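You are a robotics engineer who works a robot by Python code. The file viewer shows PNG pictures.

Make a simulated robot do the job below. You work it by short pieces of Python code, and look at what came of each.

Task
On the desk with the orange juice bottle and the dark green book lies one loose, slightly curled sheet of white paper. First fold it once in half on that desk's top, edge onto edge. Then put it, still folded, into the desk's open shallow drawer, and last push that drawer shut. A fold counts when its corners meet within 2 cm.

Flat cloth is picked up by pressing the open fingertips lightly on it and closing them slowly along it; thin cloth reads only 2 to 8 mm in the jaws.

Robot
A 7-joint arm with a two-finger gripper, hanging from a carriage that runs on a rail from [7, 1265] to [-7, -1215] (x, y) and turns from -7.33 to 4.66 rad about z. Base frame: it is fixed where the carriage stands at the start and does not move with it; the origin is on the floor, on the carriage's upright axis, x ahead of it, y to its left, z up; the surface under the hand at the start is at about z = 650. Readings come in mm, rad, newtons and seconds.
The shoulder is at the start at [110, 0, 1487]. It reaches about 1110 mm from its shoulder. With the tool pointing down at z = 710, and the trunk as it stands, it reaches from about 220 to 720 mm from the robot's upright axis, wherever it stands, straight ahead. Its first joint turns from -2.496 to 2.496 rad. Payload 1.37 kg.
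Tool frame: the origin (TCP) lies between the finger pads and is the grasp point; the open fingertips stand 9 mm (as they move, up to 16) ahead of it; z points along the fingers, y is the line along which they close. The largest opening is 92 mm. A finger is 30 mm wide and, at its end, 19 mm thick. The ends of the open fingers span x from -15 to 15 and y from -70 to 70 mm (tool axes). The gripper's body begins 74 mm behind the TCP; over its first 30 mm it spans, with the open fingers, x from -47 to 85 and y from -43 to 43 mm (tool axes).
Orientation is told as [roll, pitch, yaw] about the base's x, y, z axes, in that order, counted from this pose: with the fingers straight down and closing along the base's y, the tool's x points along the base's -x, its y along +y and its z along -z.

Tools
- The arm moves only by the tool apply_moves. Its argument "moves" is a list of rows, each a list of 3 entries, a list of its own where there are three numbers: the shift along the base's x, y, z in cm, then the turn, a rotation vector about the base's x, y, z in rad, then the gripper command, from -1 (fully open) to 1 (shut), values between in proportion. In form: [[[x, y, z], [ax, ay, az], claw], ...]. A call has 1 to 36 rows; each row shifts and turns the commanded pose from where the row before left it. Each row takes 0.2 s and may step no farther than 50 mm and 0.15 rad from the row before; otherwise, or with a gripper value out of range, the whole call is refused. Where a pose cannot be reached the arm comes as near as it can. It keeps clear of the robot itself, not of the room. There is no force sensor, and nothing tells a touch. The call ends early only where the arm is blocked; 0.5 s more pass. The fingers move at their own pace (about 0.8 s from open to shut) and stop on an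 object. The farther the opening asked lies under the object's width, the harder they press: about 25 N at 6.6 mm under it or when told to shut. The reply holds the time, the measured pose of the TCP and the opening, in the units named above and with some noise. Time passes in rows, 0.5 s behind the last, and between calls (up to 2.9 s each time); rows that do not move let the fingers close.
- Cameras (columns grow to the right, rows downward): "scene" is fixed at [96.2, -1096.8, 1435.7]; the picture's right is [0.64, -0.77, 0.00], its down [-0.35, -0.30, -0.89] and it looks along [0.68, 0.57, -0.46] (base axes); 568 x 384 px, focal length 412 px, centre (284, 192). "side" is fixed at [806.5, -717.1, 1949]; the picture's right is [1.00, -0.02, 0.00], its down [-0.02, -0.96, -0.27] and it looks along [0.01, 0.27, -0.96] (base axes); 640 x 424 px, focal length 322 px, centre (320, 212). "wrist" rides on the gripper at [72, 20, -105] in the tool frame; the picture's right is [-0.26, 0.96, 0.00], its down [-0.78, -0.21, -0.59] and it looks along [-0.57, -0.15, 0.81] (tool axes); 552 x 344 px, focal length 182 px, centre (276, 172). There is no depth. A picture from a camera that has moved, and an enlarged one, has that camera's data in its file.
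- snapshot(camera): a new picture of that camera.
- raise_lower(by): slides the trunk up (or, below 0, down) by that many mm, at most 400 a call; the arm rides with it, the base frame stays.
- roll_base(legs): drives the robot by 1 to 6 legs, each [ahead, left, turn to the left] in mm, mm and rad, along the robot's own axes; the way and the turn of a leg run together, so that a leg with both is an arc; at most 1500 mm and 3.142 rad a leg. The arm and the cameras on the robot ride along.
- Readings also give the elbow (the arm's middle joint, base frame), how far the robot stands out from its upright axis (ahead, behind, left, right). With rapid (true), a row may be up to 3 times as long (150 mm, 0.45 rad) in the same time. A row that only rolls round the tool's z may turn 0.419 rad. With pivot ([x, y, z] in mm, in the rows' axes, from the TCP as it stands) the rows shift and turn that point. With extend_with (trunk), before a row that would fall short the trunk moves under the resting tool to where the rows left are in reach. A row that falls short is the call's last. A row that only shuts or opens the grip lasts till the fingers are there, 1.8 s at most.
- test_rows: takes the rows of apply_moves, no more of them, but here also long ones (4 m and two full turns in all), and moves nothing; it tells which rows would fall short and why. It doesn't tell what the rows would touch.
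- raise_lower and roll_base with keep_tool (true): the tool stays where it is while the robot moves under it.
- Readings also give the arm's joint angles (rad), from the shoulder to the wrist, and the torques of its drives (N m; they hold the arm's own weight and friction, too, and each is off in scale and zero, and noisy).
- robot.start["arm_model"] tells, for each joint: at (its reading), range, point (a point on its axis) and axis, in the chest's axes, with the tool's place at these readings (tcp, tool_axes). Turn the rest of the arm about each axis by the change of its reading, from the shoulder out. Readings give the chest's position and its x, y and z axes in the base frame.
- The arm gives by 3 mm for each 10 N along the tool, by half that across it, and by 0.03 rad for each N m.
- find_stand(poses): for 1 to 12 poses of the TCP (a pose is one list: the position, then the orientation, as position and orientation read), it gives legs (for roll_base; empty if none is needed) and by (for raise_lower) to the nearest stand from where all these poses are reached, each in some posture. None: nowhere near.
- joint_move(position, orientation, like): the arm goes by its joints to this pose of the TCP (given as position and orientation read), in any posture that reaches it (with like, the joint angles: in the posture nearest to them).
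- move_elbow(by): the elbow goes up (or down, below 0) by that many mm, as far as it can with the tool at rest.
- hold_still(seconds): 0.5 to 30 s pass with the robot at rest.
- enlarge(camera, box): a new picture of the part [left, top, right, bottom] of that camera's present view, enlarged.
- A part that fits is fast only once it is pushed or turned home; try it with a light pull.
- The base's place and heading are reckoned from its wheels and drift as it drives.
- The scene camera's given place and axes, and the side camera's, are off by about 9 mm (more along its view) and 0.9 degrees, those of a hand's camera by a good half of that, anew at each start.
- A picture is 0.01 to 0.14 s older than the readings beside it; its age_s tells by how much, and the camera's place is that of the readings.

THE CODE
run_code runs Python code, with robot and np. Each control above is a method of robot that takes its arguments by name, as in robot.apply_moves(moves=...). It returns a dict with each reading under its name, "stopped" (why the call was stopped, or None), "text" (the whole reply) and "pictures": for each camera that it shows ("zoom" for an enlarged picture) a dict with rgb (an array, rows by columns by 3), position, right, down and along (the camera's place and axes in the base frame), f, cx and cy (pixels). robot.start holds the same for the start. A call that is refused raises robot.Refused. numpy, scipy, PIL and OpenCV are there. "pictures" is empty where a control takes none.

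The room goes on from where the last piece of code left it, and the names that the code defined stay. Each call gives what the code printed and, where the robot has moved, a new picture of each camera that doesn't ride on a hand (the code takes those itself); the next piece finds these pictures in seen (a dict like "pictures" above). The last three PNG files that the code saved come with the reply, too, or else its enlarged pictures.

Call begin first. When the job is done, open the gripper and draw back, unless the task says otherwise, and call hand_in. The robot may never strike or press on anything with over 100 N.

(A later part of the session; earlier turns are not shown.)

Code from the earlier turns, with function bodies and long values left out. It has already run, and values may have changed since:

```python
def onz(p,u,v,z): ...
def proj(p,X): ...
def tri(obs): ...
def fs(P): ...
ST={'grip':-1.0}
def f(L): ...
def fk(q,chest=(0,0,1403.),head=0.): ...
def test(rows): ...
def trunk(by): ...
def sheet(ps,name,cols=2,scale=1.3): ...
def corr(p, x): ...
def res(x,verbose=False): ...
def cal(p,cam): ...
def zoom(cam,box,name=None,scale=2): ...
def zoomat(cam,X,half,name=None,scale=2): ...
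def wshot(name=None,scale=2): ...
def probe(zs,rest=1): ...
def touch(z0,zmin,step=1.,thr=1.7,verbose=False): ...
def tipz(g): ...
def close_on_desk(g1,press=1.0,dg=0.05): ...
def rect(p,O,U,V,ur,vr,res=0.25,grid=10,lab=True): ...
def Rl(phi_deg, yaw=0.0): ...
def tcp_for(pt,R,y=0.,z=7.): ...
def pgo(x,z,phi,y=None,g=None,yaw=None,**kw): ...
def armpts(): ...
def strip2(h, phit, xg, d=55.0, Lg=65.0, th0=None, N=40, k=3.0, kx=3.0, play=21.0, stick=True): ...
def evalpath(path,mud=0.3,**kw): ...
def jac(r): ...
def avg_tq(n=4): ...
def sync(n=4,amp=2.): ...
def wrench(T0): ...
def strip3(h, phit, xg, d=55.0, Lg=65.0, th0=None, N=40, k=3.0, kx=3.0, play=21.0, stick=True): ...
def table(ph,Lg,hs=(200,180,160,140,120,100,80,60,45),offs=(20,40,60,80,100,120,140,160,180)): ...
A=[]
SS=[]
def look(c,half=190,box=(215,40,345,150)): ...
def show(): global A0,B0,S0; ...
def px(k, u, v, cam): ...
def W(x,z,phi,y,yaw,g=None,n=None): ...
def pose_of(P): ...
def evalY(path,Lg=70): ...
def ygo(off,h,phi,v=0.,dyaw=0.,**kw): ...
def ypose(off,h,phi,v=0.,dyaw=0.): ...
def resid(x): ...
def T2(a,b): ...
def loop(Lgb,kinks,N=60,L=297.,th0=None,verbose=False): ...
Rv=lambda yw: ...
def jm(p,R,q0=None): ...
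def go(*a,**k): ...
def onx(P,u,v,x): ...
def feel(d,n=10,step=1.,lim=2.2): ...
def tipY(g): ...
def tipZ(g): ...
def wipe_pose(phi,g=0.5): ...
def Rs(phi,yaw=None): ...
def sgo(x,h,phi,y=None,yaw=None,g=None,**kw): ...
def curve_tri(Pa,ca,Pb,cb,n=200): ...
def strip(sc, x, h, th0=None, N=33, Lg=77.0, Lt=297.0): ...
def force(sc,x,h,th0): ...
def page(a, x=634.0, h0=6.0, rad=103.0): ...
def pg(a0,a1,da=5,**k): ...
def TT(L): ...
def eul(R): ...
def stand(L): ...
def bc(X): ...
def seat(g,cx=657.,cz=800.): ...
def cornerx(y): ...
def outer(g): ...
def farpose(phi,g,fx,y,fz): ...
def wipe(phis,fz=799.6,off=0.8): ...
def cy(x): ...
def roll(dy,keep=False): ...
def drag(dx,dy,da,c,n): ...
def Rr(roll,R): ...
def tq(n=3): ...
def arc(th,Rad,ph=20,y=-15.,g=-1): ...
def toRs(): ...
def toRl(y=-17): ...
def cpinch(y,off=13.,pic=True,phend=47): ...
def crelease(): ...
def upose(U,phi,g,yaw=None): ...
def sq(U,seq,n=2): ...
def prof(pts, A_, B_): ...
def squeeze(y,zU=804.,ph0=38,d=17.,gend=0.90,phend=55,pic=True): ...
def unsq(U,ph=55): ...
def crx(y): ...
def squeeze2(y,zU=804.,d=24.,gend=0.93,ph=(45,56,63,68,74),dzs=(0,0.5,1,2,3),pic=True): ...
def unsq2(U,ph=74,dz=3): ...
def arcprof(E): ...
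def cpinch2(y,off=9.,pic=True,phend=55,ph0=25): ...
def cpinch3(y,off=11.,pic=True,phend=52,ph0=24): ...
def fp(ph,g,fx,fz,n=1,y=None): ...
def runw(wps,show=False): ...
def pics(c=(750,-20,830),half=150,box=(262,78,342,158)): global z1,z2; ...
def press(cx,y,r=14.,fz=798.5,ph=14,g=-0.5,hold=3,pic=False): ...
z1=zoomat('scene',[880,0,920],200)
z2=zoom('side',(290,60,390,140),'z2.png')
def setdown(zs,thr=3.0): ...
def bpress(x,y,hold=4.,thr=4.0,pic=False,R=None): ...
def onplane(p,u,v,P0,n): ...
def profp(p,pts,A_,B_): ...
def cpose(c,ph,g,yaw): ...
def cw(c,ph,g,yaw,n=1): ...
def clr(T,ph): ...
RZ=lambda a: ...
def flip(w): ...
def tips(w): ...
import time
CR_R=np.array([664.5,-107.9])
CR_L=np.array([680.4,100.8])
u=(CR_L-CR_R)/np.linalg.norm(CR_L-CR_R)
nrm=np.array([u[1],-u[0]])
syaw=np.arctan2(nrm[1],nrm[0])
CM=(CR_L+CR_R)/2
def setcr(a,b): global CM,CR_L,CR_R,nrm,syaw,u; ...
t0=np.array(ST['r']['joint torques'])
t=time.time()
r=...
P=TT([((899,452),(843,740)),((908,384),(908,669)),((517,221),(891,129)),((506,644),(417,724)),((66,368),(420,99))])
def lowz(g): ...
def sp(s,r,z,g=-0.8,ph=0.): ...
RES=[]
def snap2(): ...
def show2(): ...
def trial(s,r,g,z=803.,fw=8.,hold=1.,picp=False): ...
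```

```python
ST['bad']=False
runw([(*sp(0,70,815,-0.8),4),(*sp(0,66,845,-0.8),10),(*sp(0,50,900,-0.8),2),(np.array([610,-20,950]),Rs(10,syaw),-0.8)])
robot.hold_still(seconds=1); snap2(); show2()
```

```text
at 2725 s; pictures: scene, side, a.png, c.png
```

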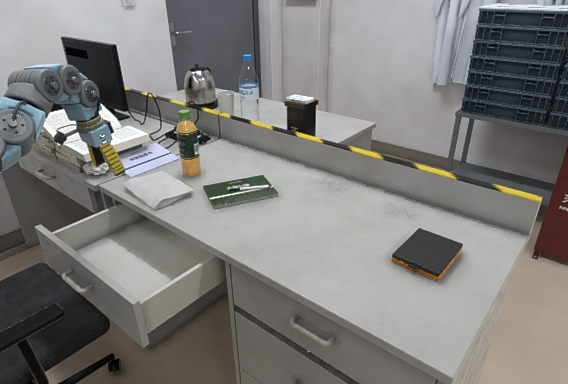

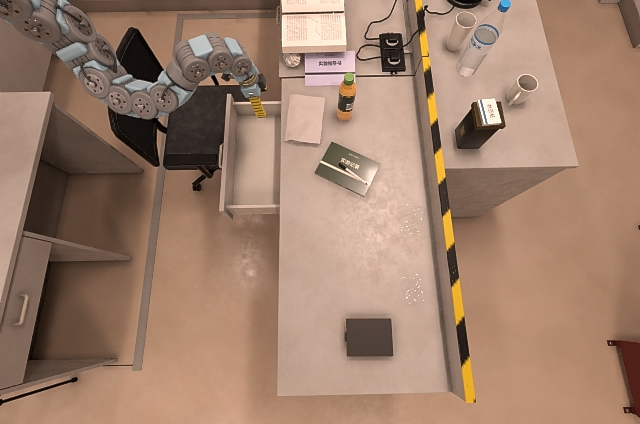

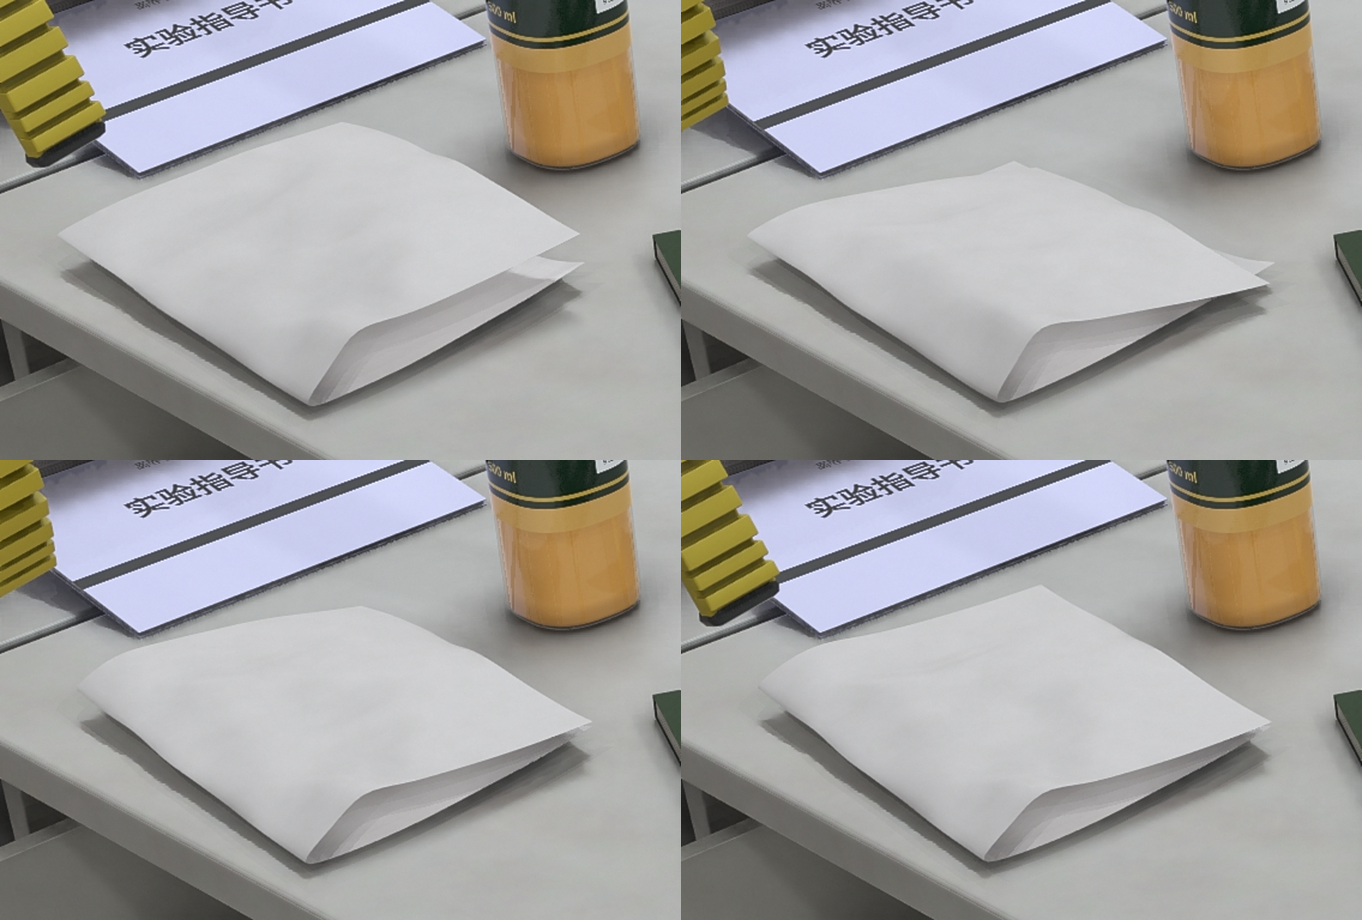

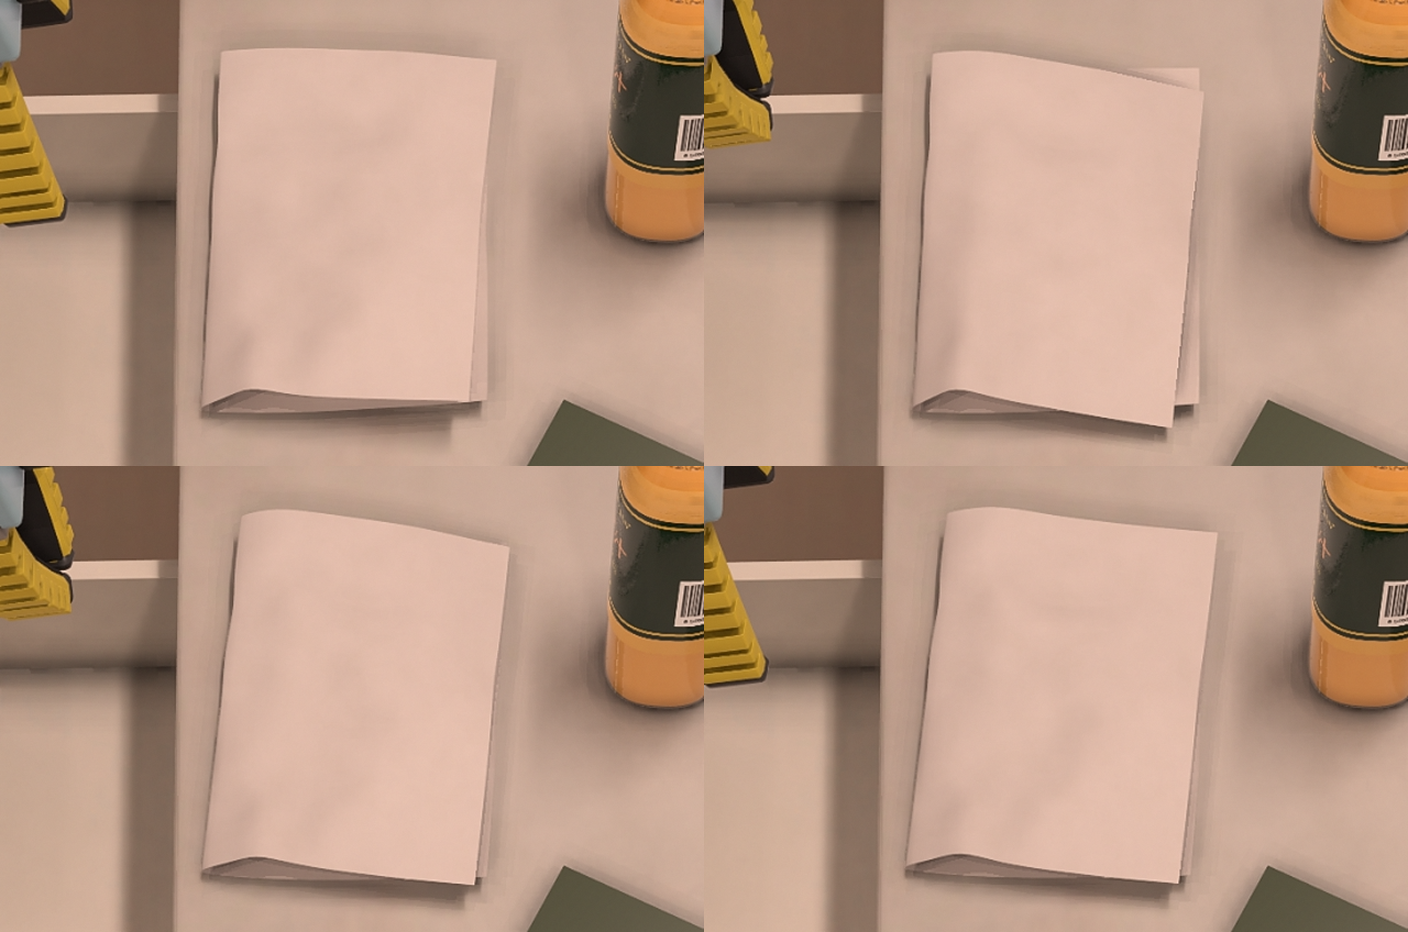

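```python
DY=-0.02
go([570,-17,980],Rs(55,DY),g=0.9,show=False)
toRl()
runw([([700,90,930],Rl(60,0.),0.9),([790,125,880],Rl(62,0.),0.9)],show=True)
w1=wshot('w.png')
pics((770,-20,815),110,(275,88,330,152))
```

```text
like [-0.06 -0.12 -0.01  0.63 -0.06 -0.4   1.6 ] 0.0
t 2732.0 p [570.7, -17.8, 975.3] o [0.965, 0.002, -1.594] w 40.1 q [-0.068, -0.119, -0.044, 0.628, -0.082, -0.396, 1.555] elb [155.7, -3.4, 1027.4] stopped None
sync [-0.9   1.1  -0.05] [0.224 0.381 0.335] [0.    0.002 0.   ]
t 2736.5 p [791.4, 125.8, 878.9] o [1.076, -0.004, -1.57] w 6.5 q [-0.059, 0.113, -0.188, 0.283, -0.749, -0.152, 2.016] elb [349.2, 88.5, 1031.9] stopped None
at 2736 s; pictures: scene, side, w.png, z1.png, z2.png
```

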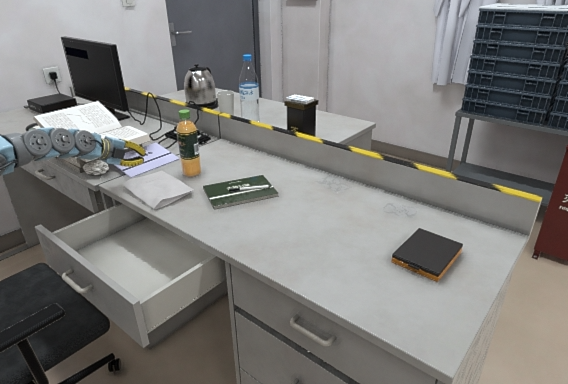

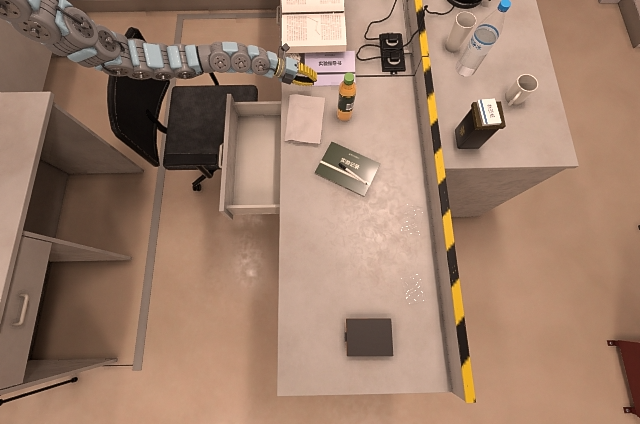

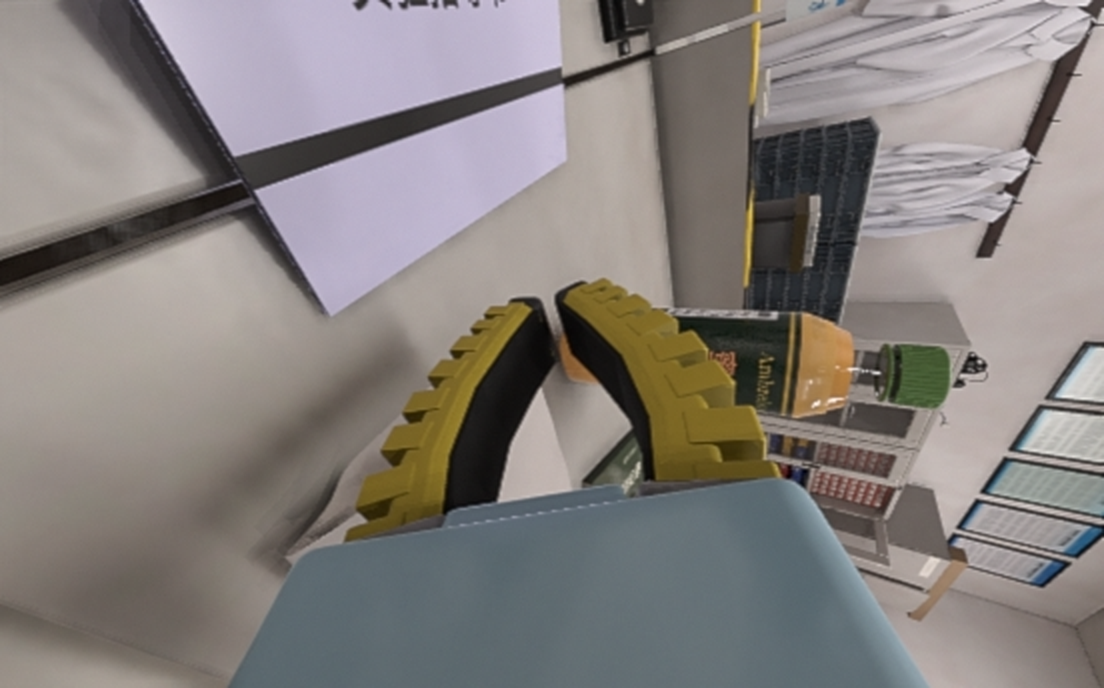

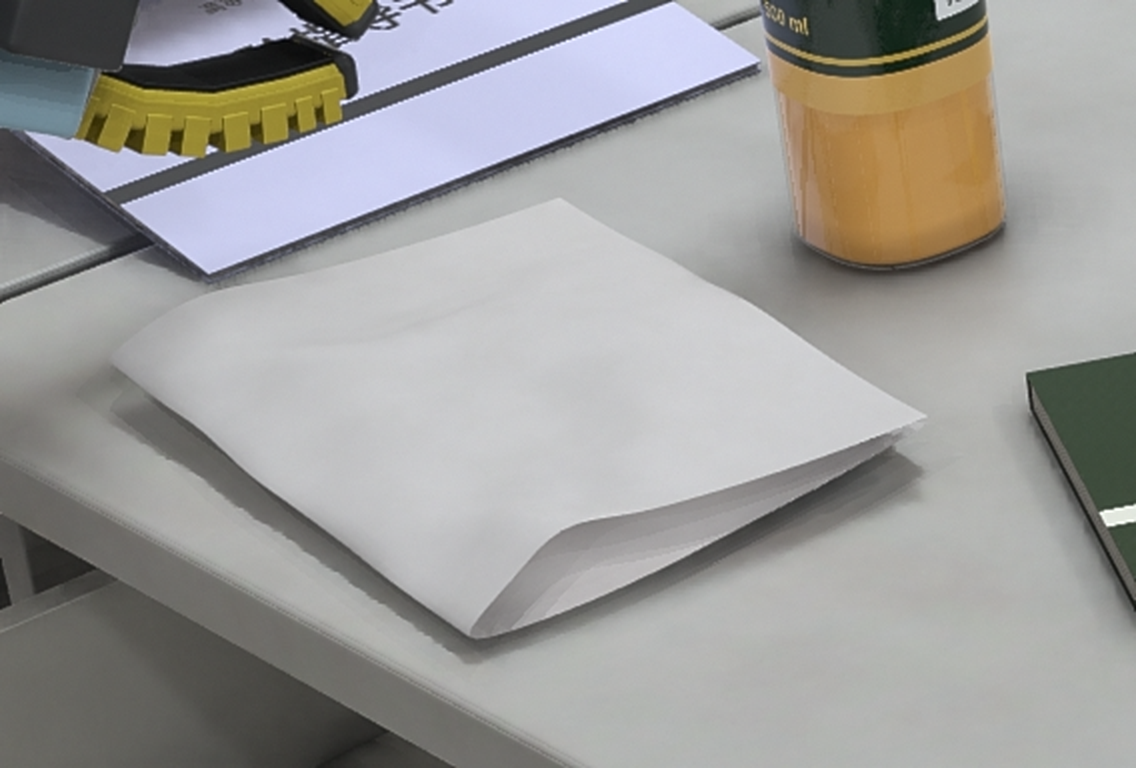

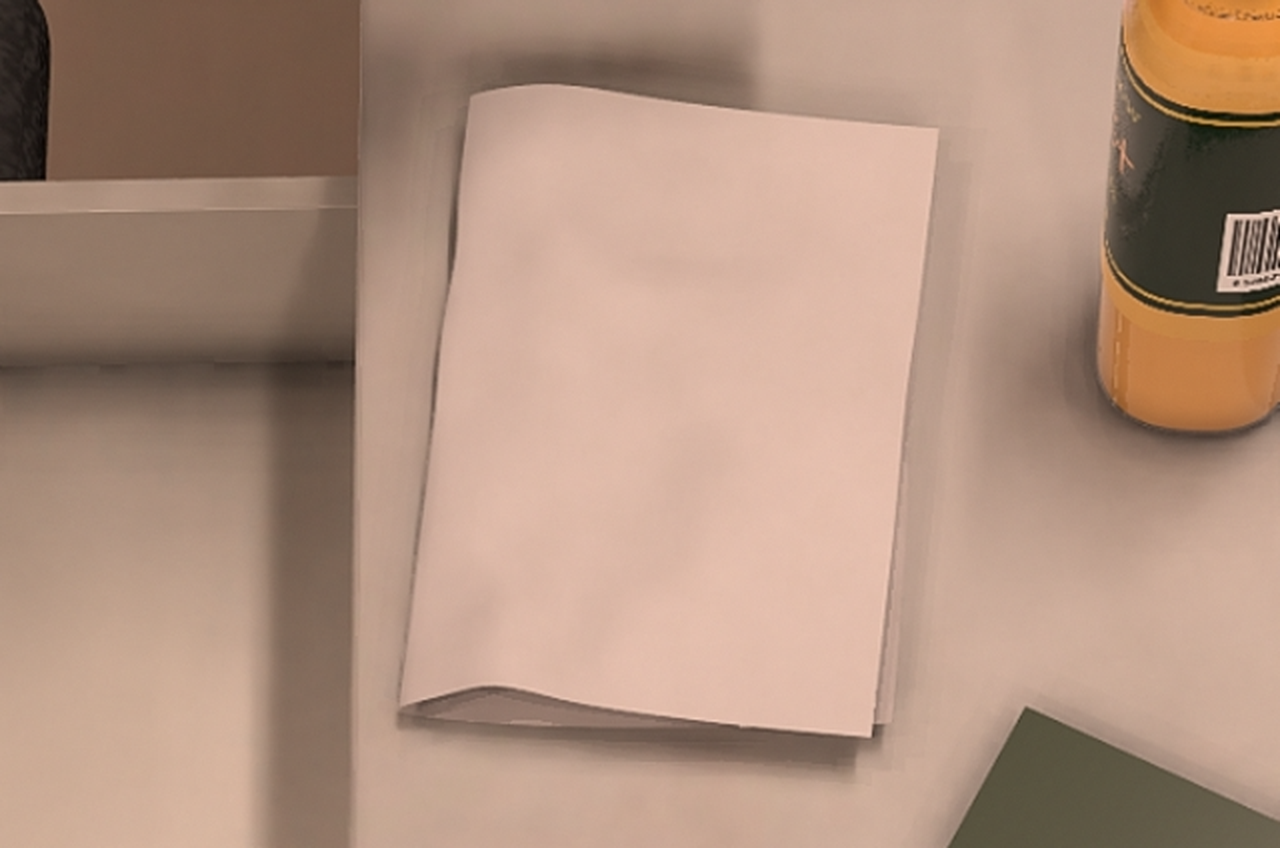

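```python
runw([([785,122,884],Rl(62,0.),-0.6,6)],show=True)
robot.hold_still(seconds=0.5)
w1=wshot('w.png')
P=TT([((927,416),(872,737)),((923,423),(890,722)),((558,198),(938,128)),((480,638),(401,708)),((109,361),(472,97))])
print(np.linalg.norm(P[0]-P[1]),P[0]-P[1])
c=proj(w1,P[2]); print(c)
wz=zoom('wrist',[c[0]-64,c[1]-40,c[0]+64,c[1]+40],'wz.png')
```

```text
t 2737.9 p [785.4, 120.7, 883.9] o [1.072, -0.003, -1.568] w 74.4 q [-0.059, 0.105, -0.188, 0.295, -0.691, -0.159, 1.951] elb [343.9, 85.4, 1028.3] stopped None
[[ 815.6 -124.3  819.5    0.4]
 [ 820.9 -115.4  812.1    1. ]
 [ 841.    81.3  818.8    0.2]
 [ 676.8 -104.6  804.6    2.6]
 [ 697.6  100.   813.8    0.6]]
12.730278865759345 [-5.3 -8.9  7.4]
[261.682 165.303]
at 2738 s; pictures: scene, side, w.png, wz.png
```

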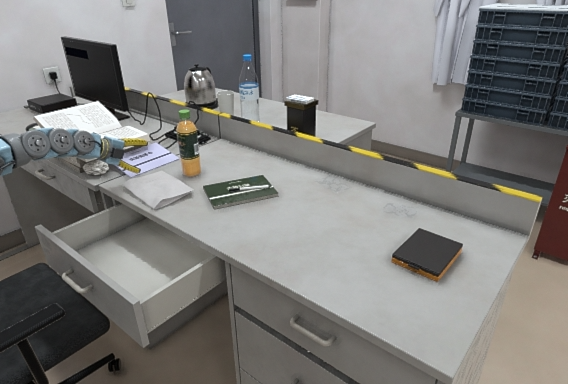

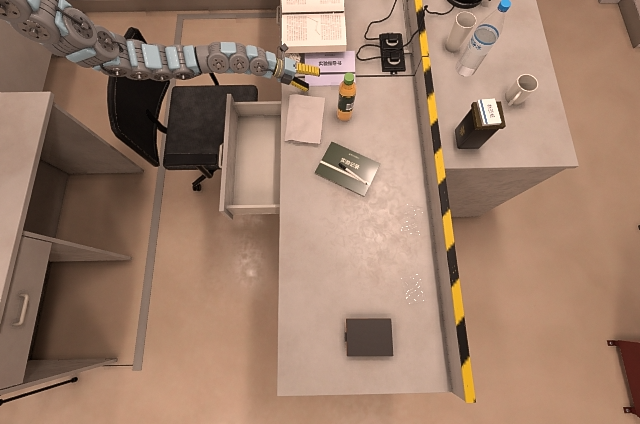

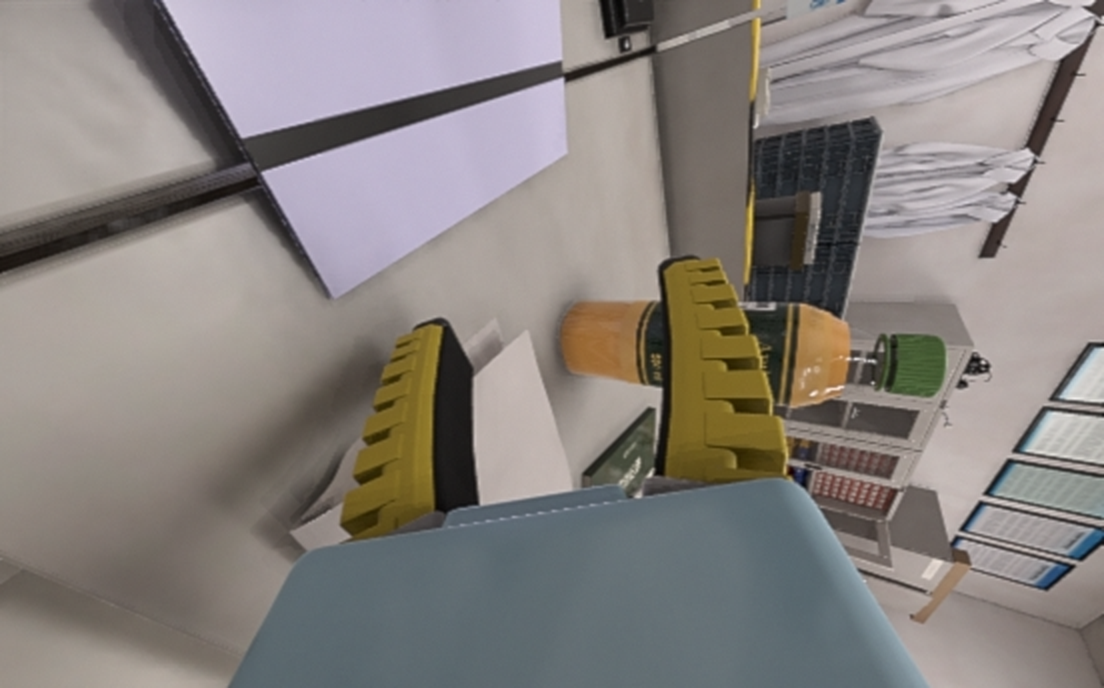

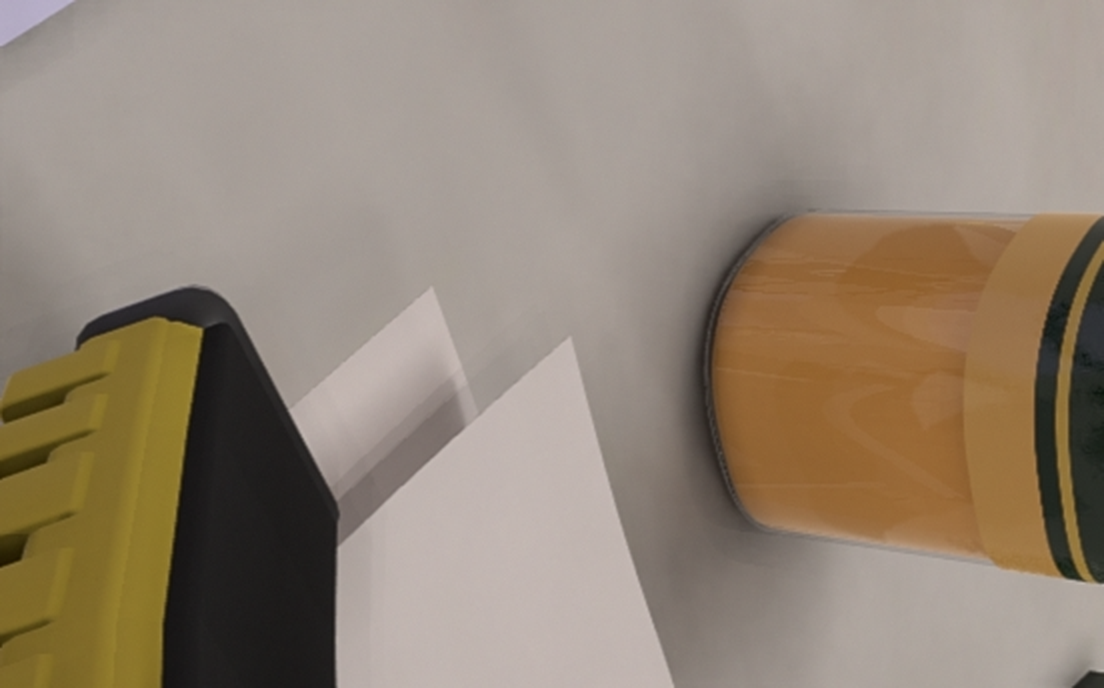

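```python
print(tri([(wz,570/2,337/2),(z2,938/2,128/2),(z1,558/2,198/2)]))
b=onz(wz,432/2,287/2,801.5); tp=tri([(wz,570/2,337/2),(z2,938/2,128/2),(z1,558/2,198/2)])[0]; print(b,np.linalg.norm(b-tp))
a3,b3=RES[2]
for pa,pb in [((362,606),(510,547)),((592,721),(475,884)),((589,727),(487,876))]:
    print(tri([(a3,pa[0]/1.2,(pa[1]-460)/1.2),(b3,pb[0]/1.1,(pb[1]-466)/1.1)]))
```

```text
(array([841.6,  81.1, 819.8]), array([1.7, 0.7, 1.1]))
[840.024  90.936 801.5  ] 20.835394462985956
(array([839.7,  79.5, 808.6]), array([0.1, 0.1]))
(array([ 815.8, -124.9,  820.2]), array([0.2, 0.2]))
(array([ 821.7, -115.3,  811.4]), array([0.9, 0.9]))
at 2738 s; pictures: none, as the robot has not moved
```

```python
runw([([700,90,930],Rl(60,0.),0.15),([570,-17,975],Rl(55,DY),0.15)])
toRs()
setcr(P[3],P[4]); print(syaw,CM)
trial(-40,35,0.9,fw=6.)
A.clear();SS.clear()
robot.hold_still(seconds=3)
pics((770,-20,815),110,(275,88,330,152))
```

```text
like [-0.06 -0.12 -0.01  0.63 -0.05 -0.4   0.03] 0.0
t 2747.2 p [570.0, -17.8, 979.1] o [-0.003, -0.96, -0.02] w 92.0 q [-0.066, -0.119, 0.0, 0.632, -0.059, -0.405, 0.058] elb [156.4, -17.1, 1029.3] stopped None
sync [-0.35  0.1   0.85] [0.25  0.158 0.541] [0. 0. 0.]
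-0.10131370616494355 [687.2  -2.3]
at 2764 s; pictures: scene, side, z1.png, z2.png
```

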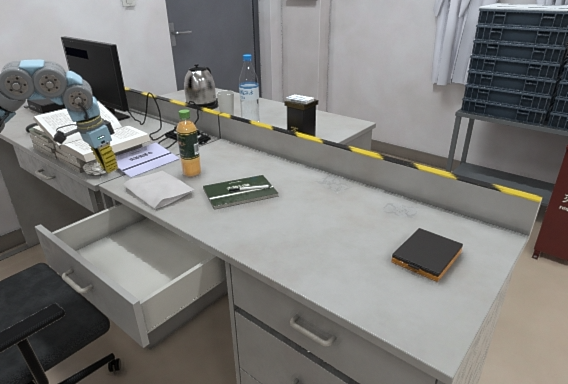

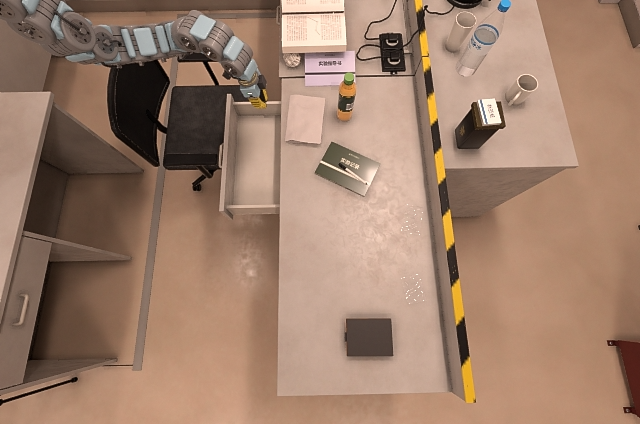

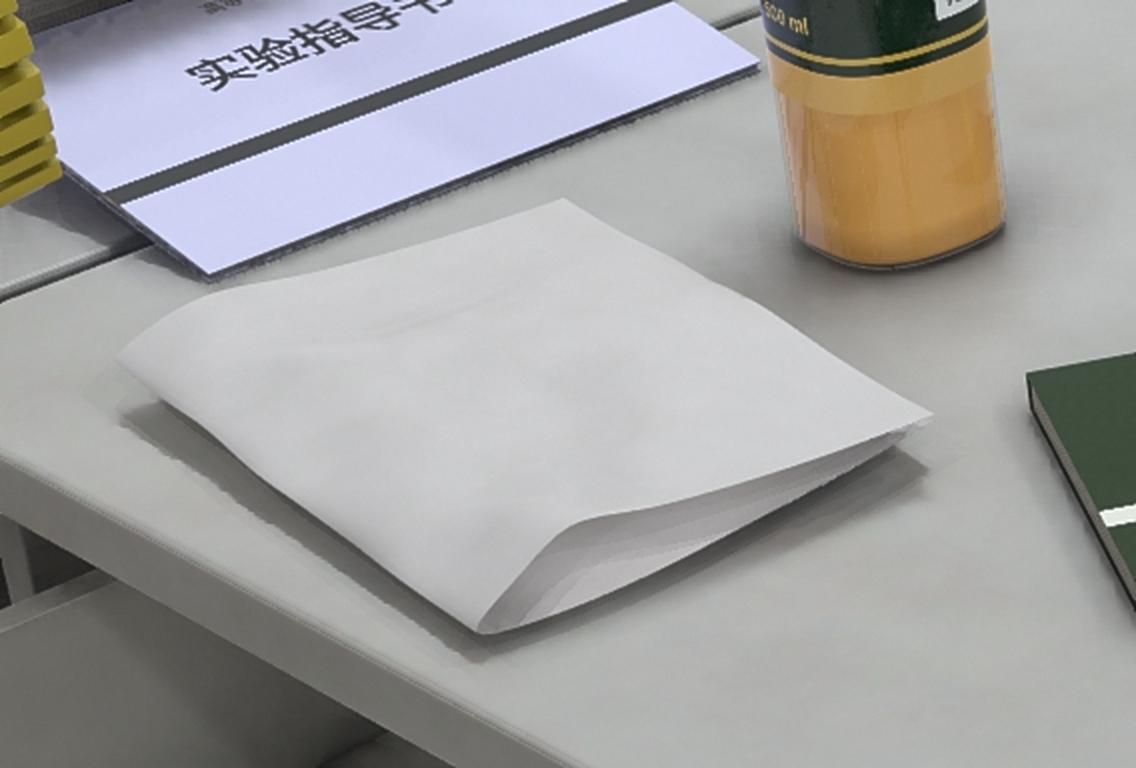

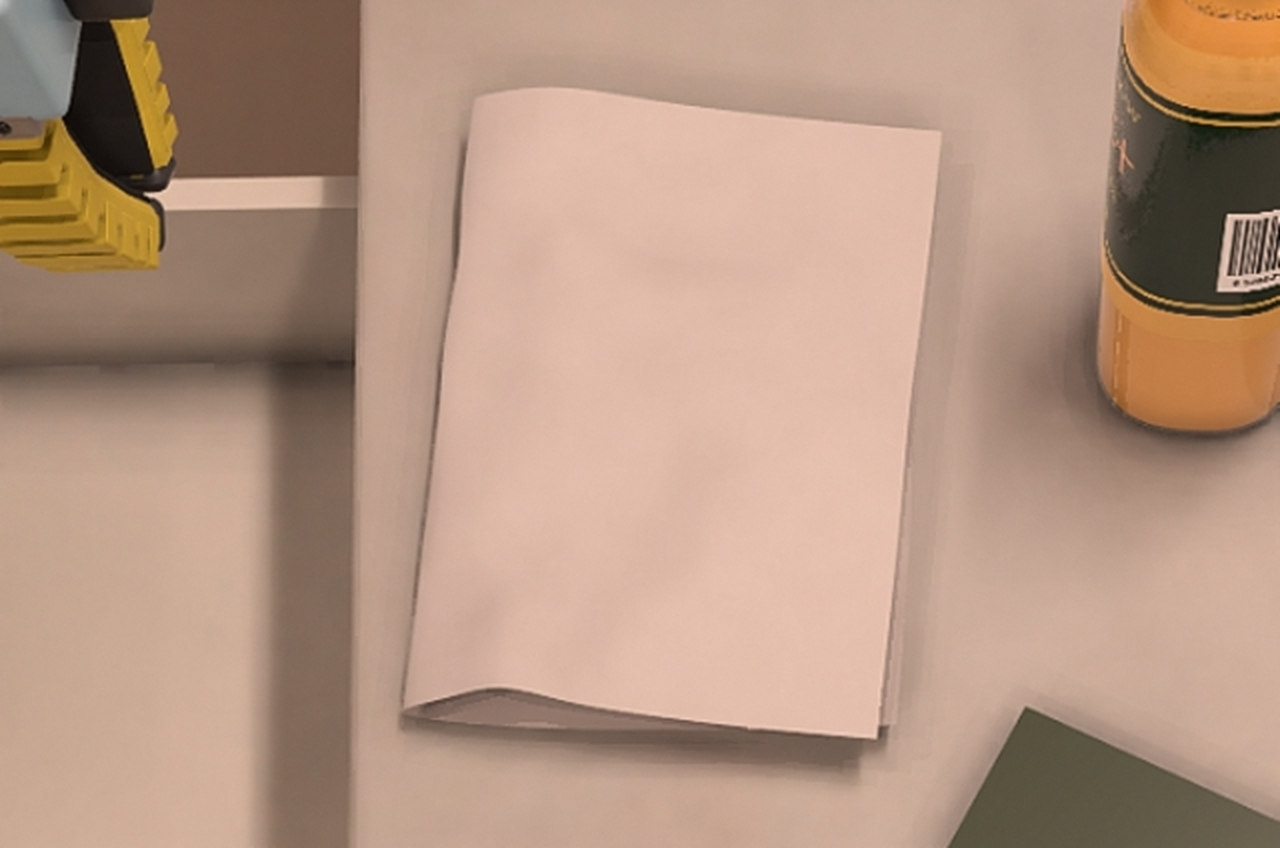

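```python
P=TT([((934,415),(878,739)),((930,422),(896,724)),((563,198),(941,131)),((485,633),(404,710)),((116,359),(476,98))])
setcr(P[3],P[4])
def sp(s,r,z,g=-0.8,ph=0.):
    R=Rs(ph,syaw); c=CM+u*s+nrm*r
    a=R@np.array([15. if ph>3 else 0.,0,lowz(g)])
    return (np.array([c[0],c[1],z])-a,R,g)
def trial(s,r,g,z=803.,fw=8.,hold=1.,picp=False,ph=0.):
    runw([(*sp(s,r,880,g,ph),None),(*sp(s,r,842,g,ph),2),(*sp(s,r+fw*0.5,818,g,ph),4),(*sp(s,r+fw,z,g,ph),5)])
    robot.hold_still(seconds=hold)
    if picp: snap2()
    runw([(*sp(s,r+fw,812,g,ph),5),(*sp(s,r+fw*0.5,845,g,ph),10),(*sp(s,r,900,g,ph),2),(np.array([610,-20,950]),Rs(max(10,ph),syaw),g)])
    robot.hold_still(seconds=1); snap2()
trial(80,120,0.9,fw=0.,ph=35,picp=True); trial(70,32,0.9,fw=3.,picp=True); show2()
```

```text
[[ 817.4 -125.   819.3    0.2]
 [ 822.7 -116.1  811.9    0.8]
 [ 842.    80.1  818.9    0. ]
 [ 677.8 -106.   806.1    2.4]
 [ 699.1   99.   814.3    0.2]]
at 2787 s; pictures: scene, side, a.png, c.png
```

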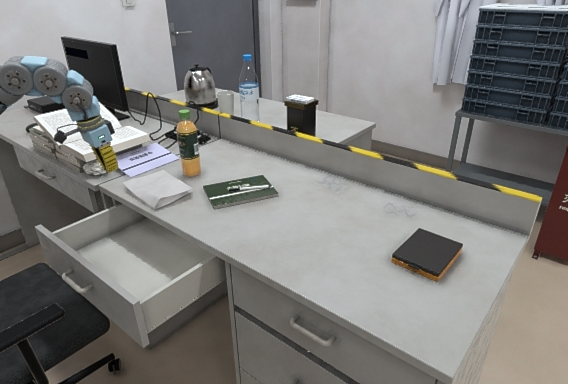

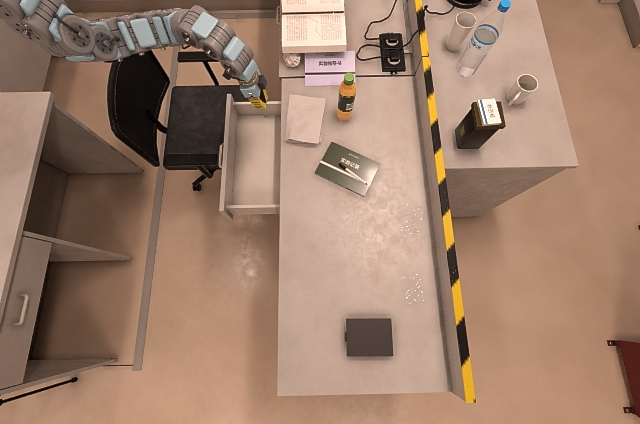

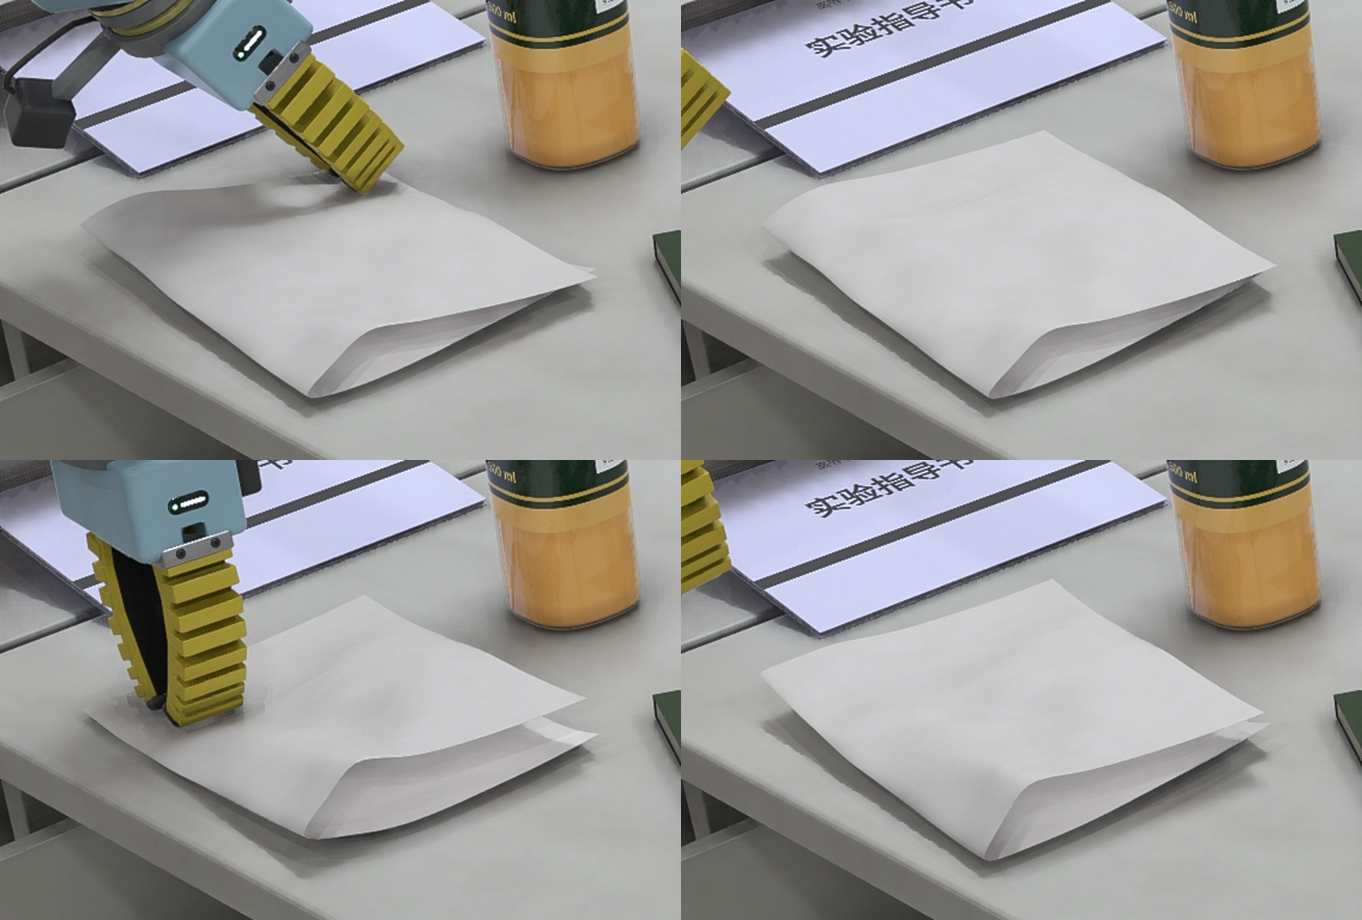

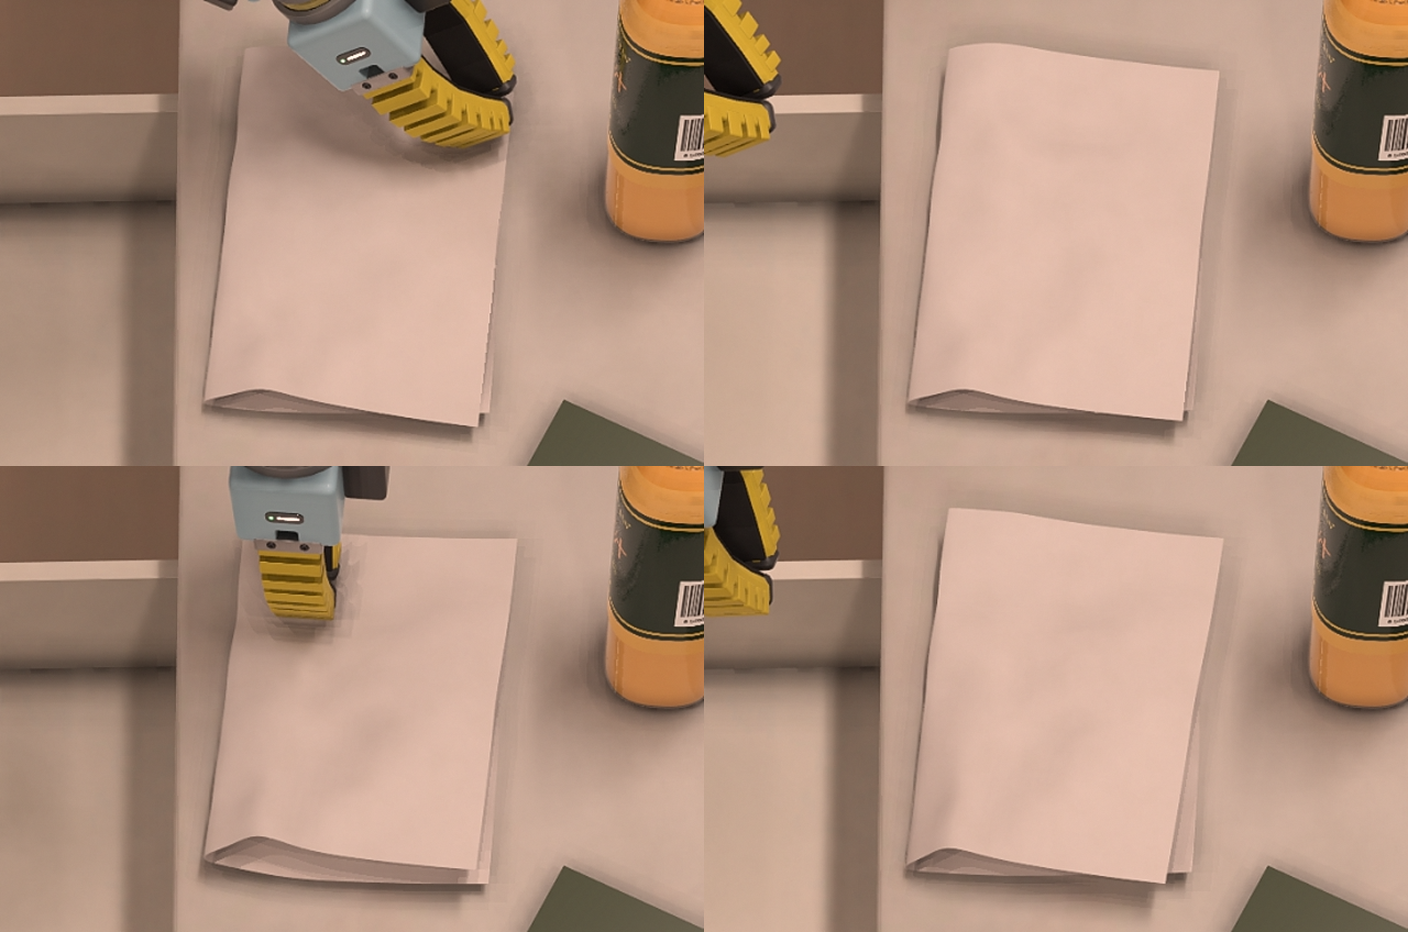

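```python
trial(0,32,0.9,fw=6.); trial(-40,35,0.9,fw=6.); show2()
```

```text
at 2807 s; pictures: scene, side, a.png, c.png
```

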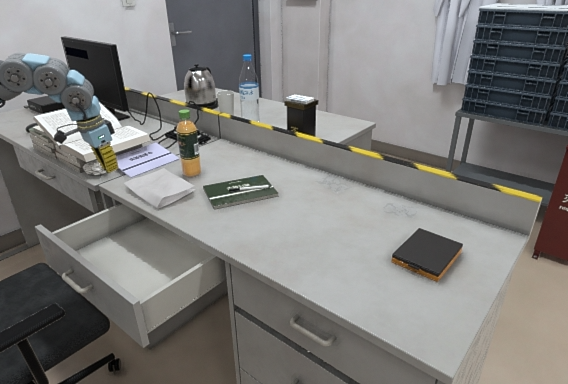

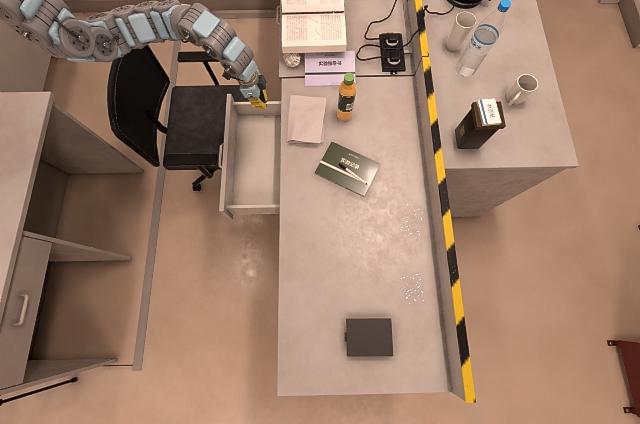

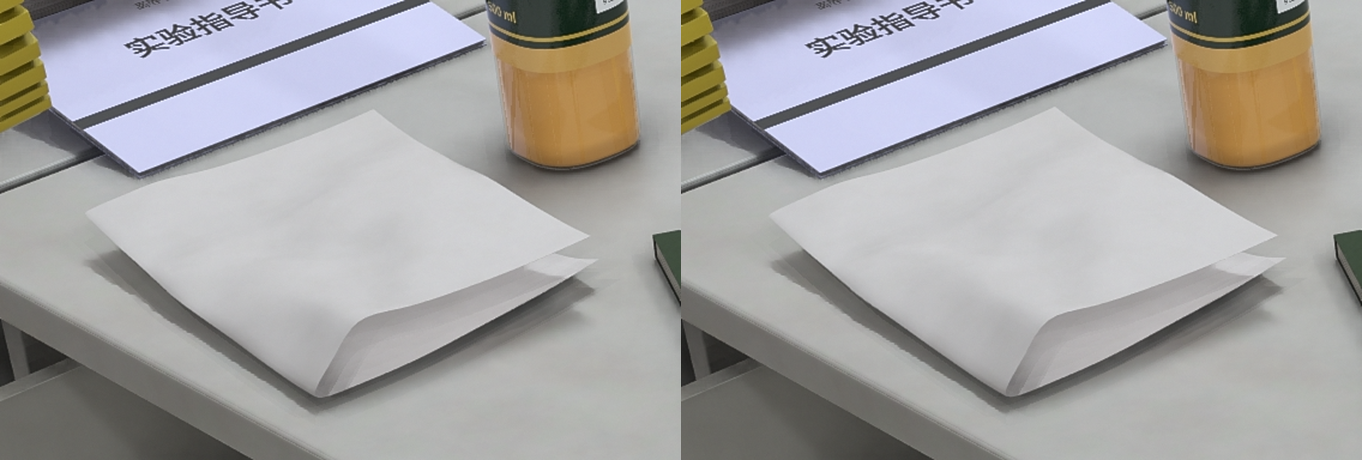

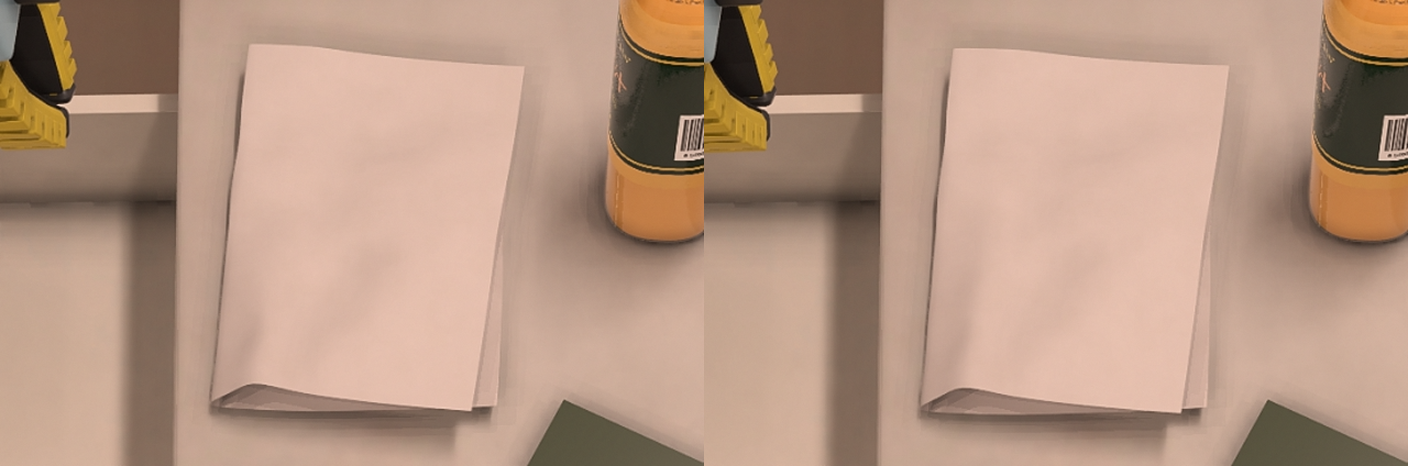

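```python
def crs(k=-1,pts=None):
    a,b=RES[k]
    return [tri([(a,pa[0]/1.2,pa[1]/1.2),(b,pb[0]/1.1,pb[1]/1.1)])[0] for pa,pb in pts]
q=crs(-1,[((1012-681,397),(921-704,408)),((769-681,216),(955-704,48))]); print(q)
setcr(q[0],q[1])
trial(0,6,0.9,z=801.5,fw=3.,picp=True); trial(-40,35,0.9,fw=5.,picp=True); show2()
```

```text
[array([ 684.3, -109.2,  805.2]), array([702.2,  96. , 819.4])]
at 2828 s; pictures: scene, side, a.png, c.png
```

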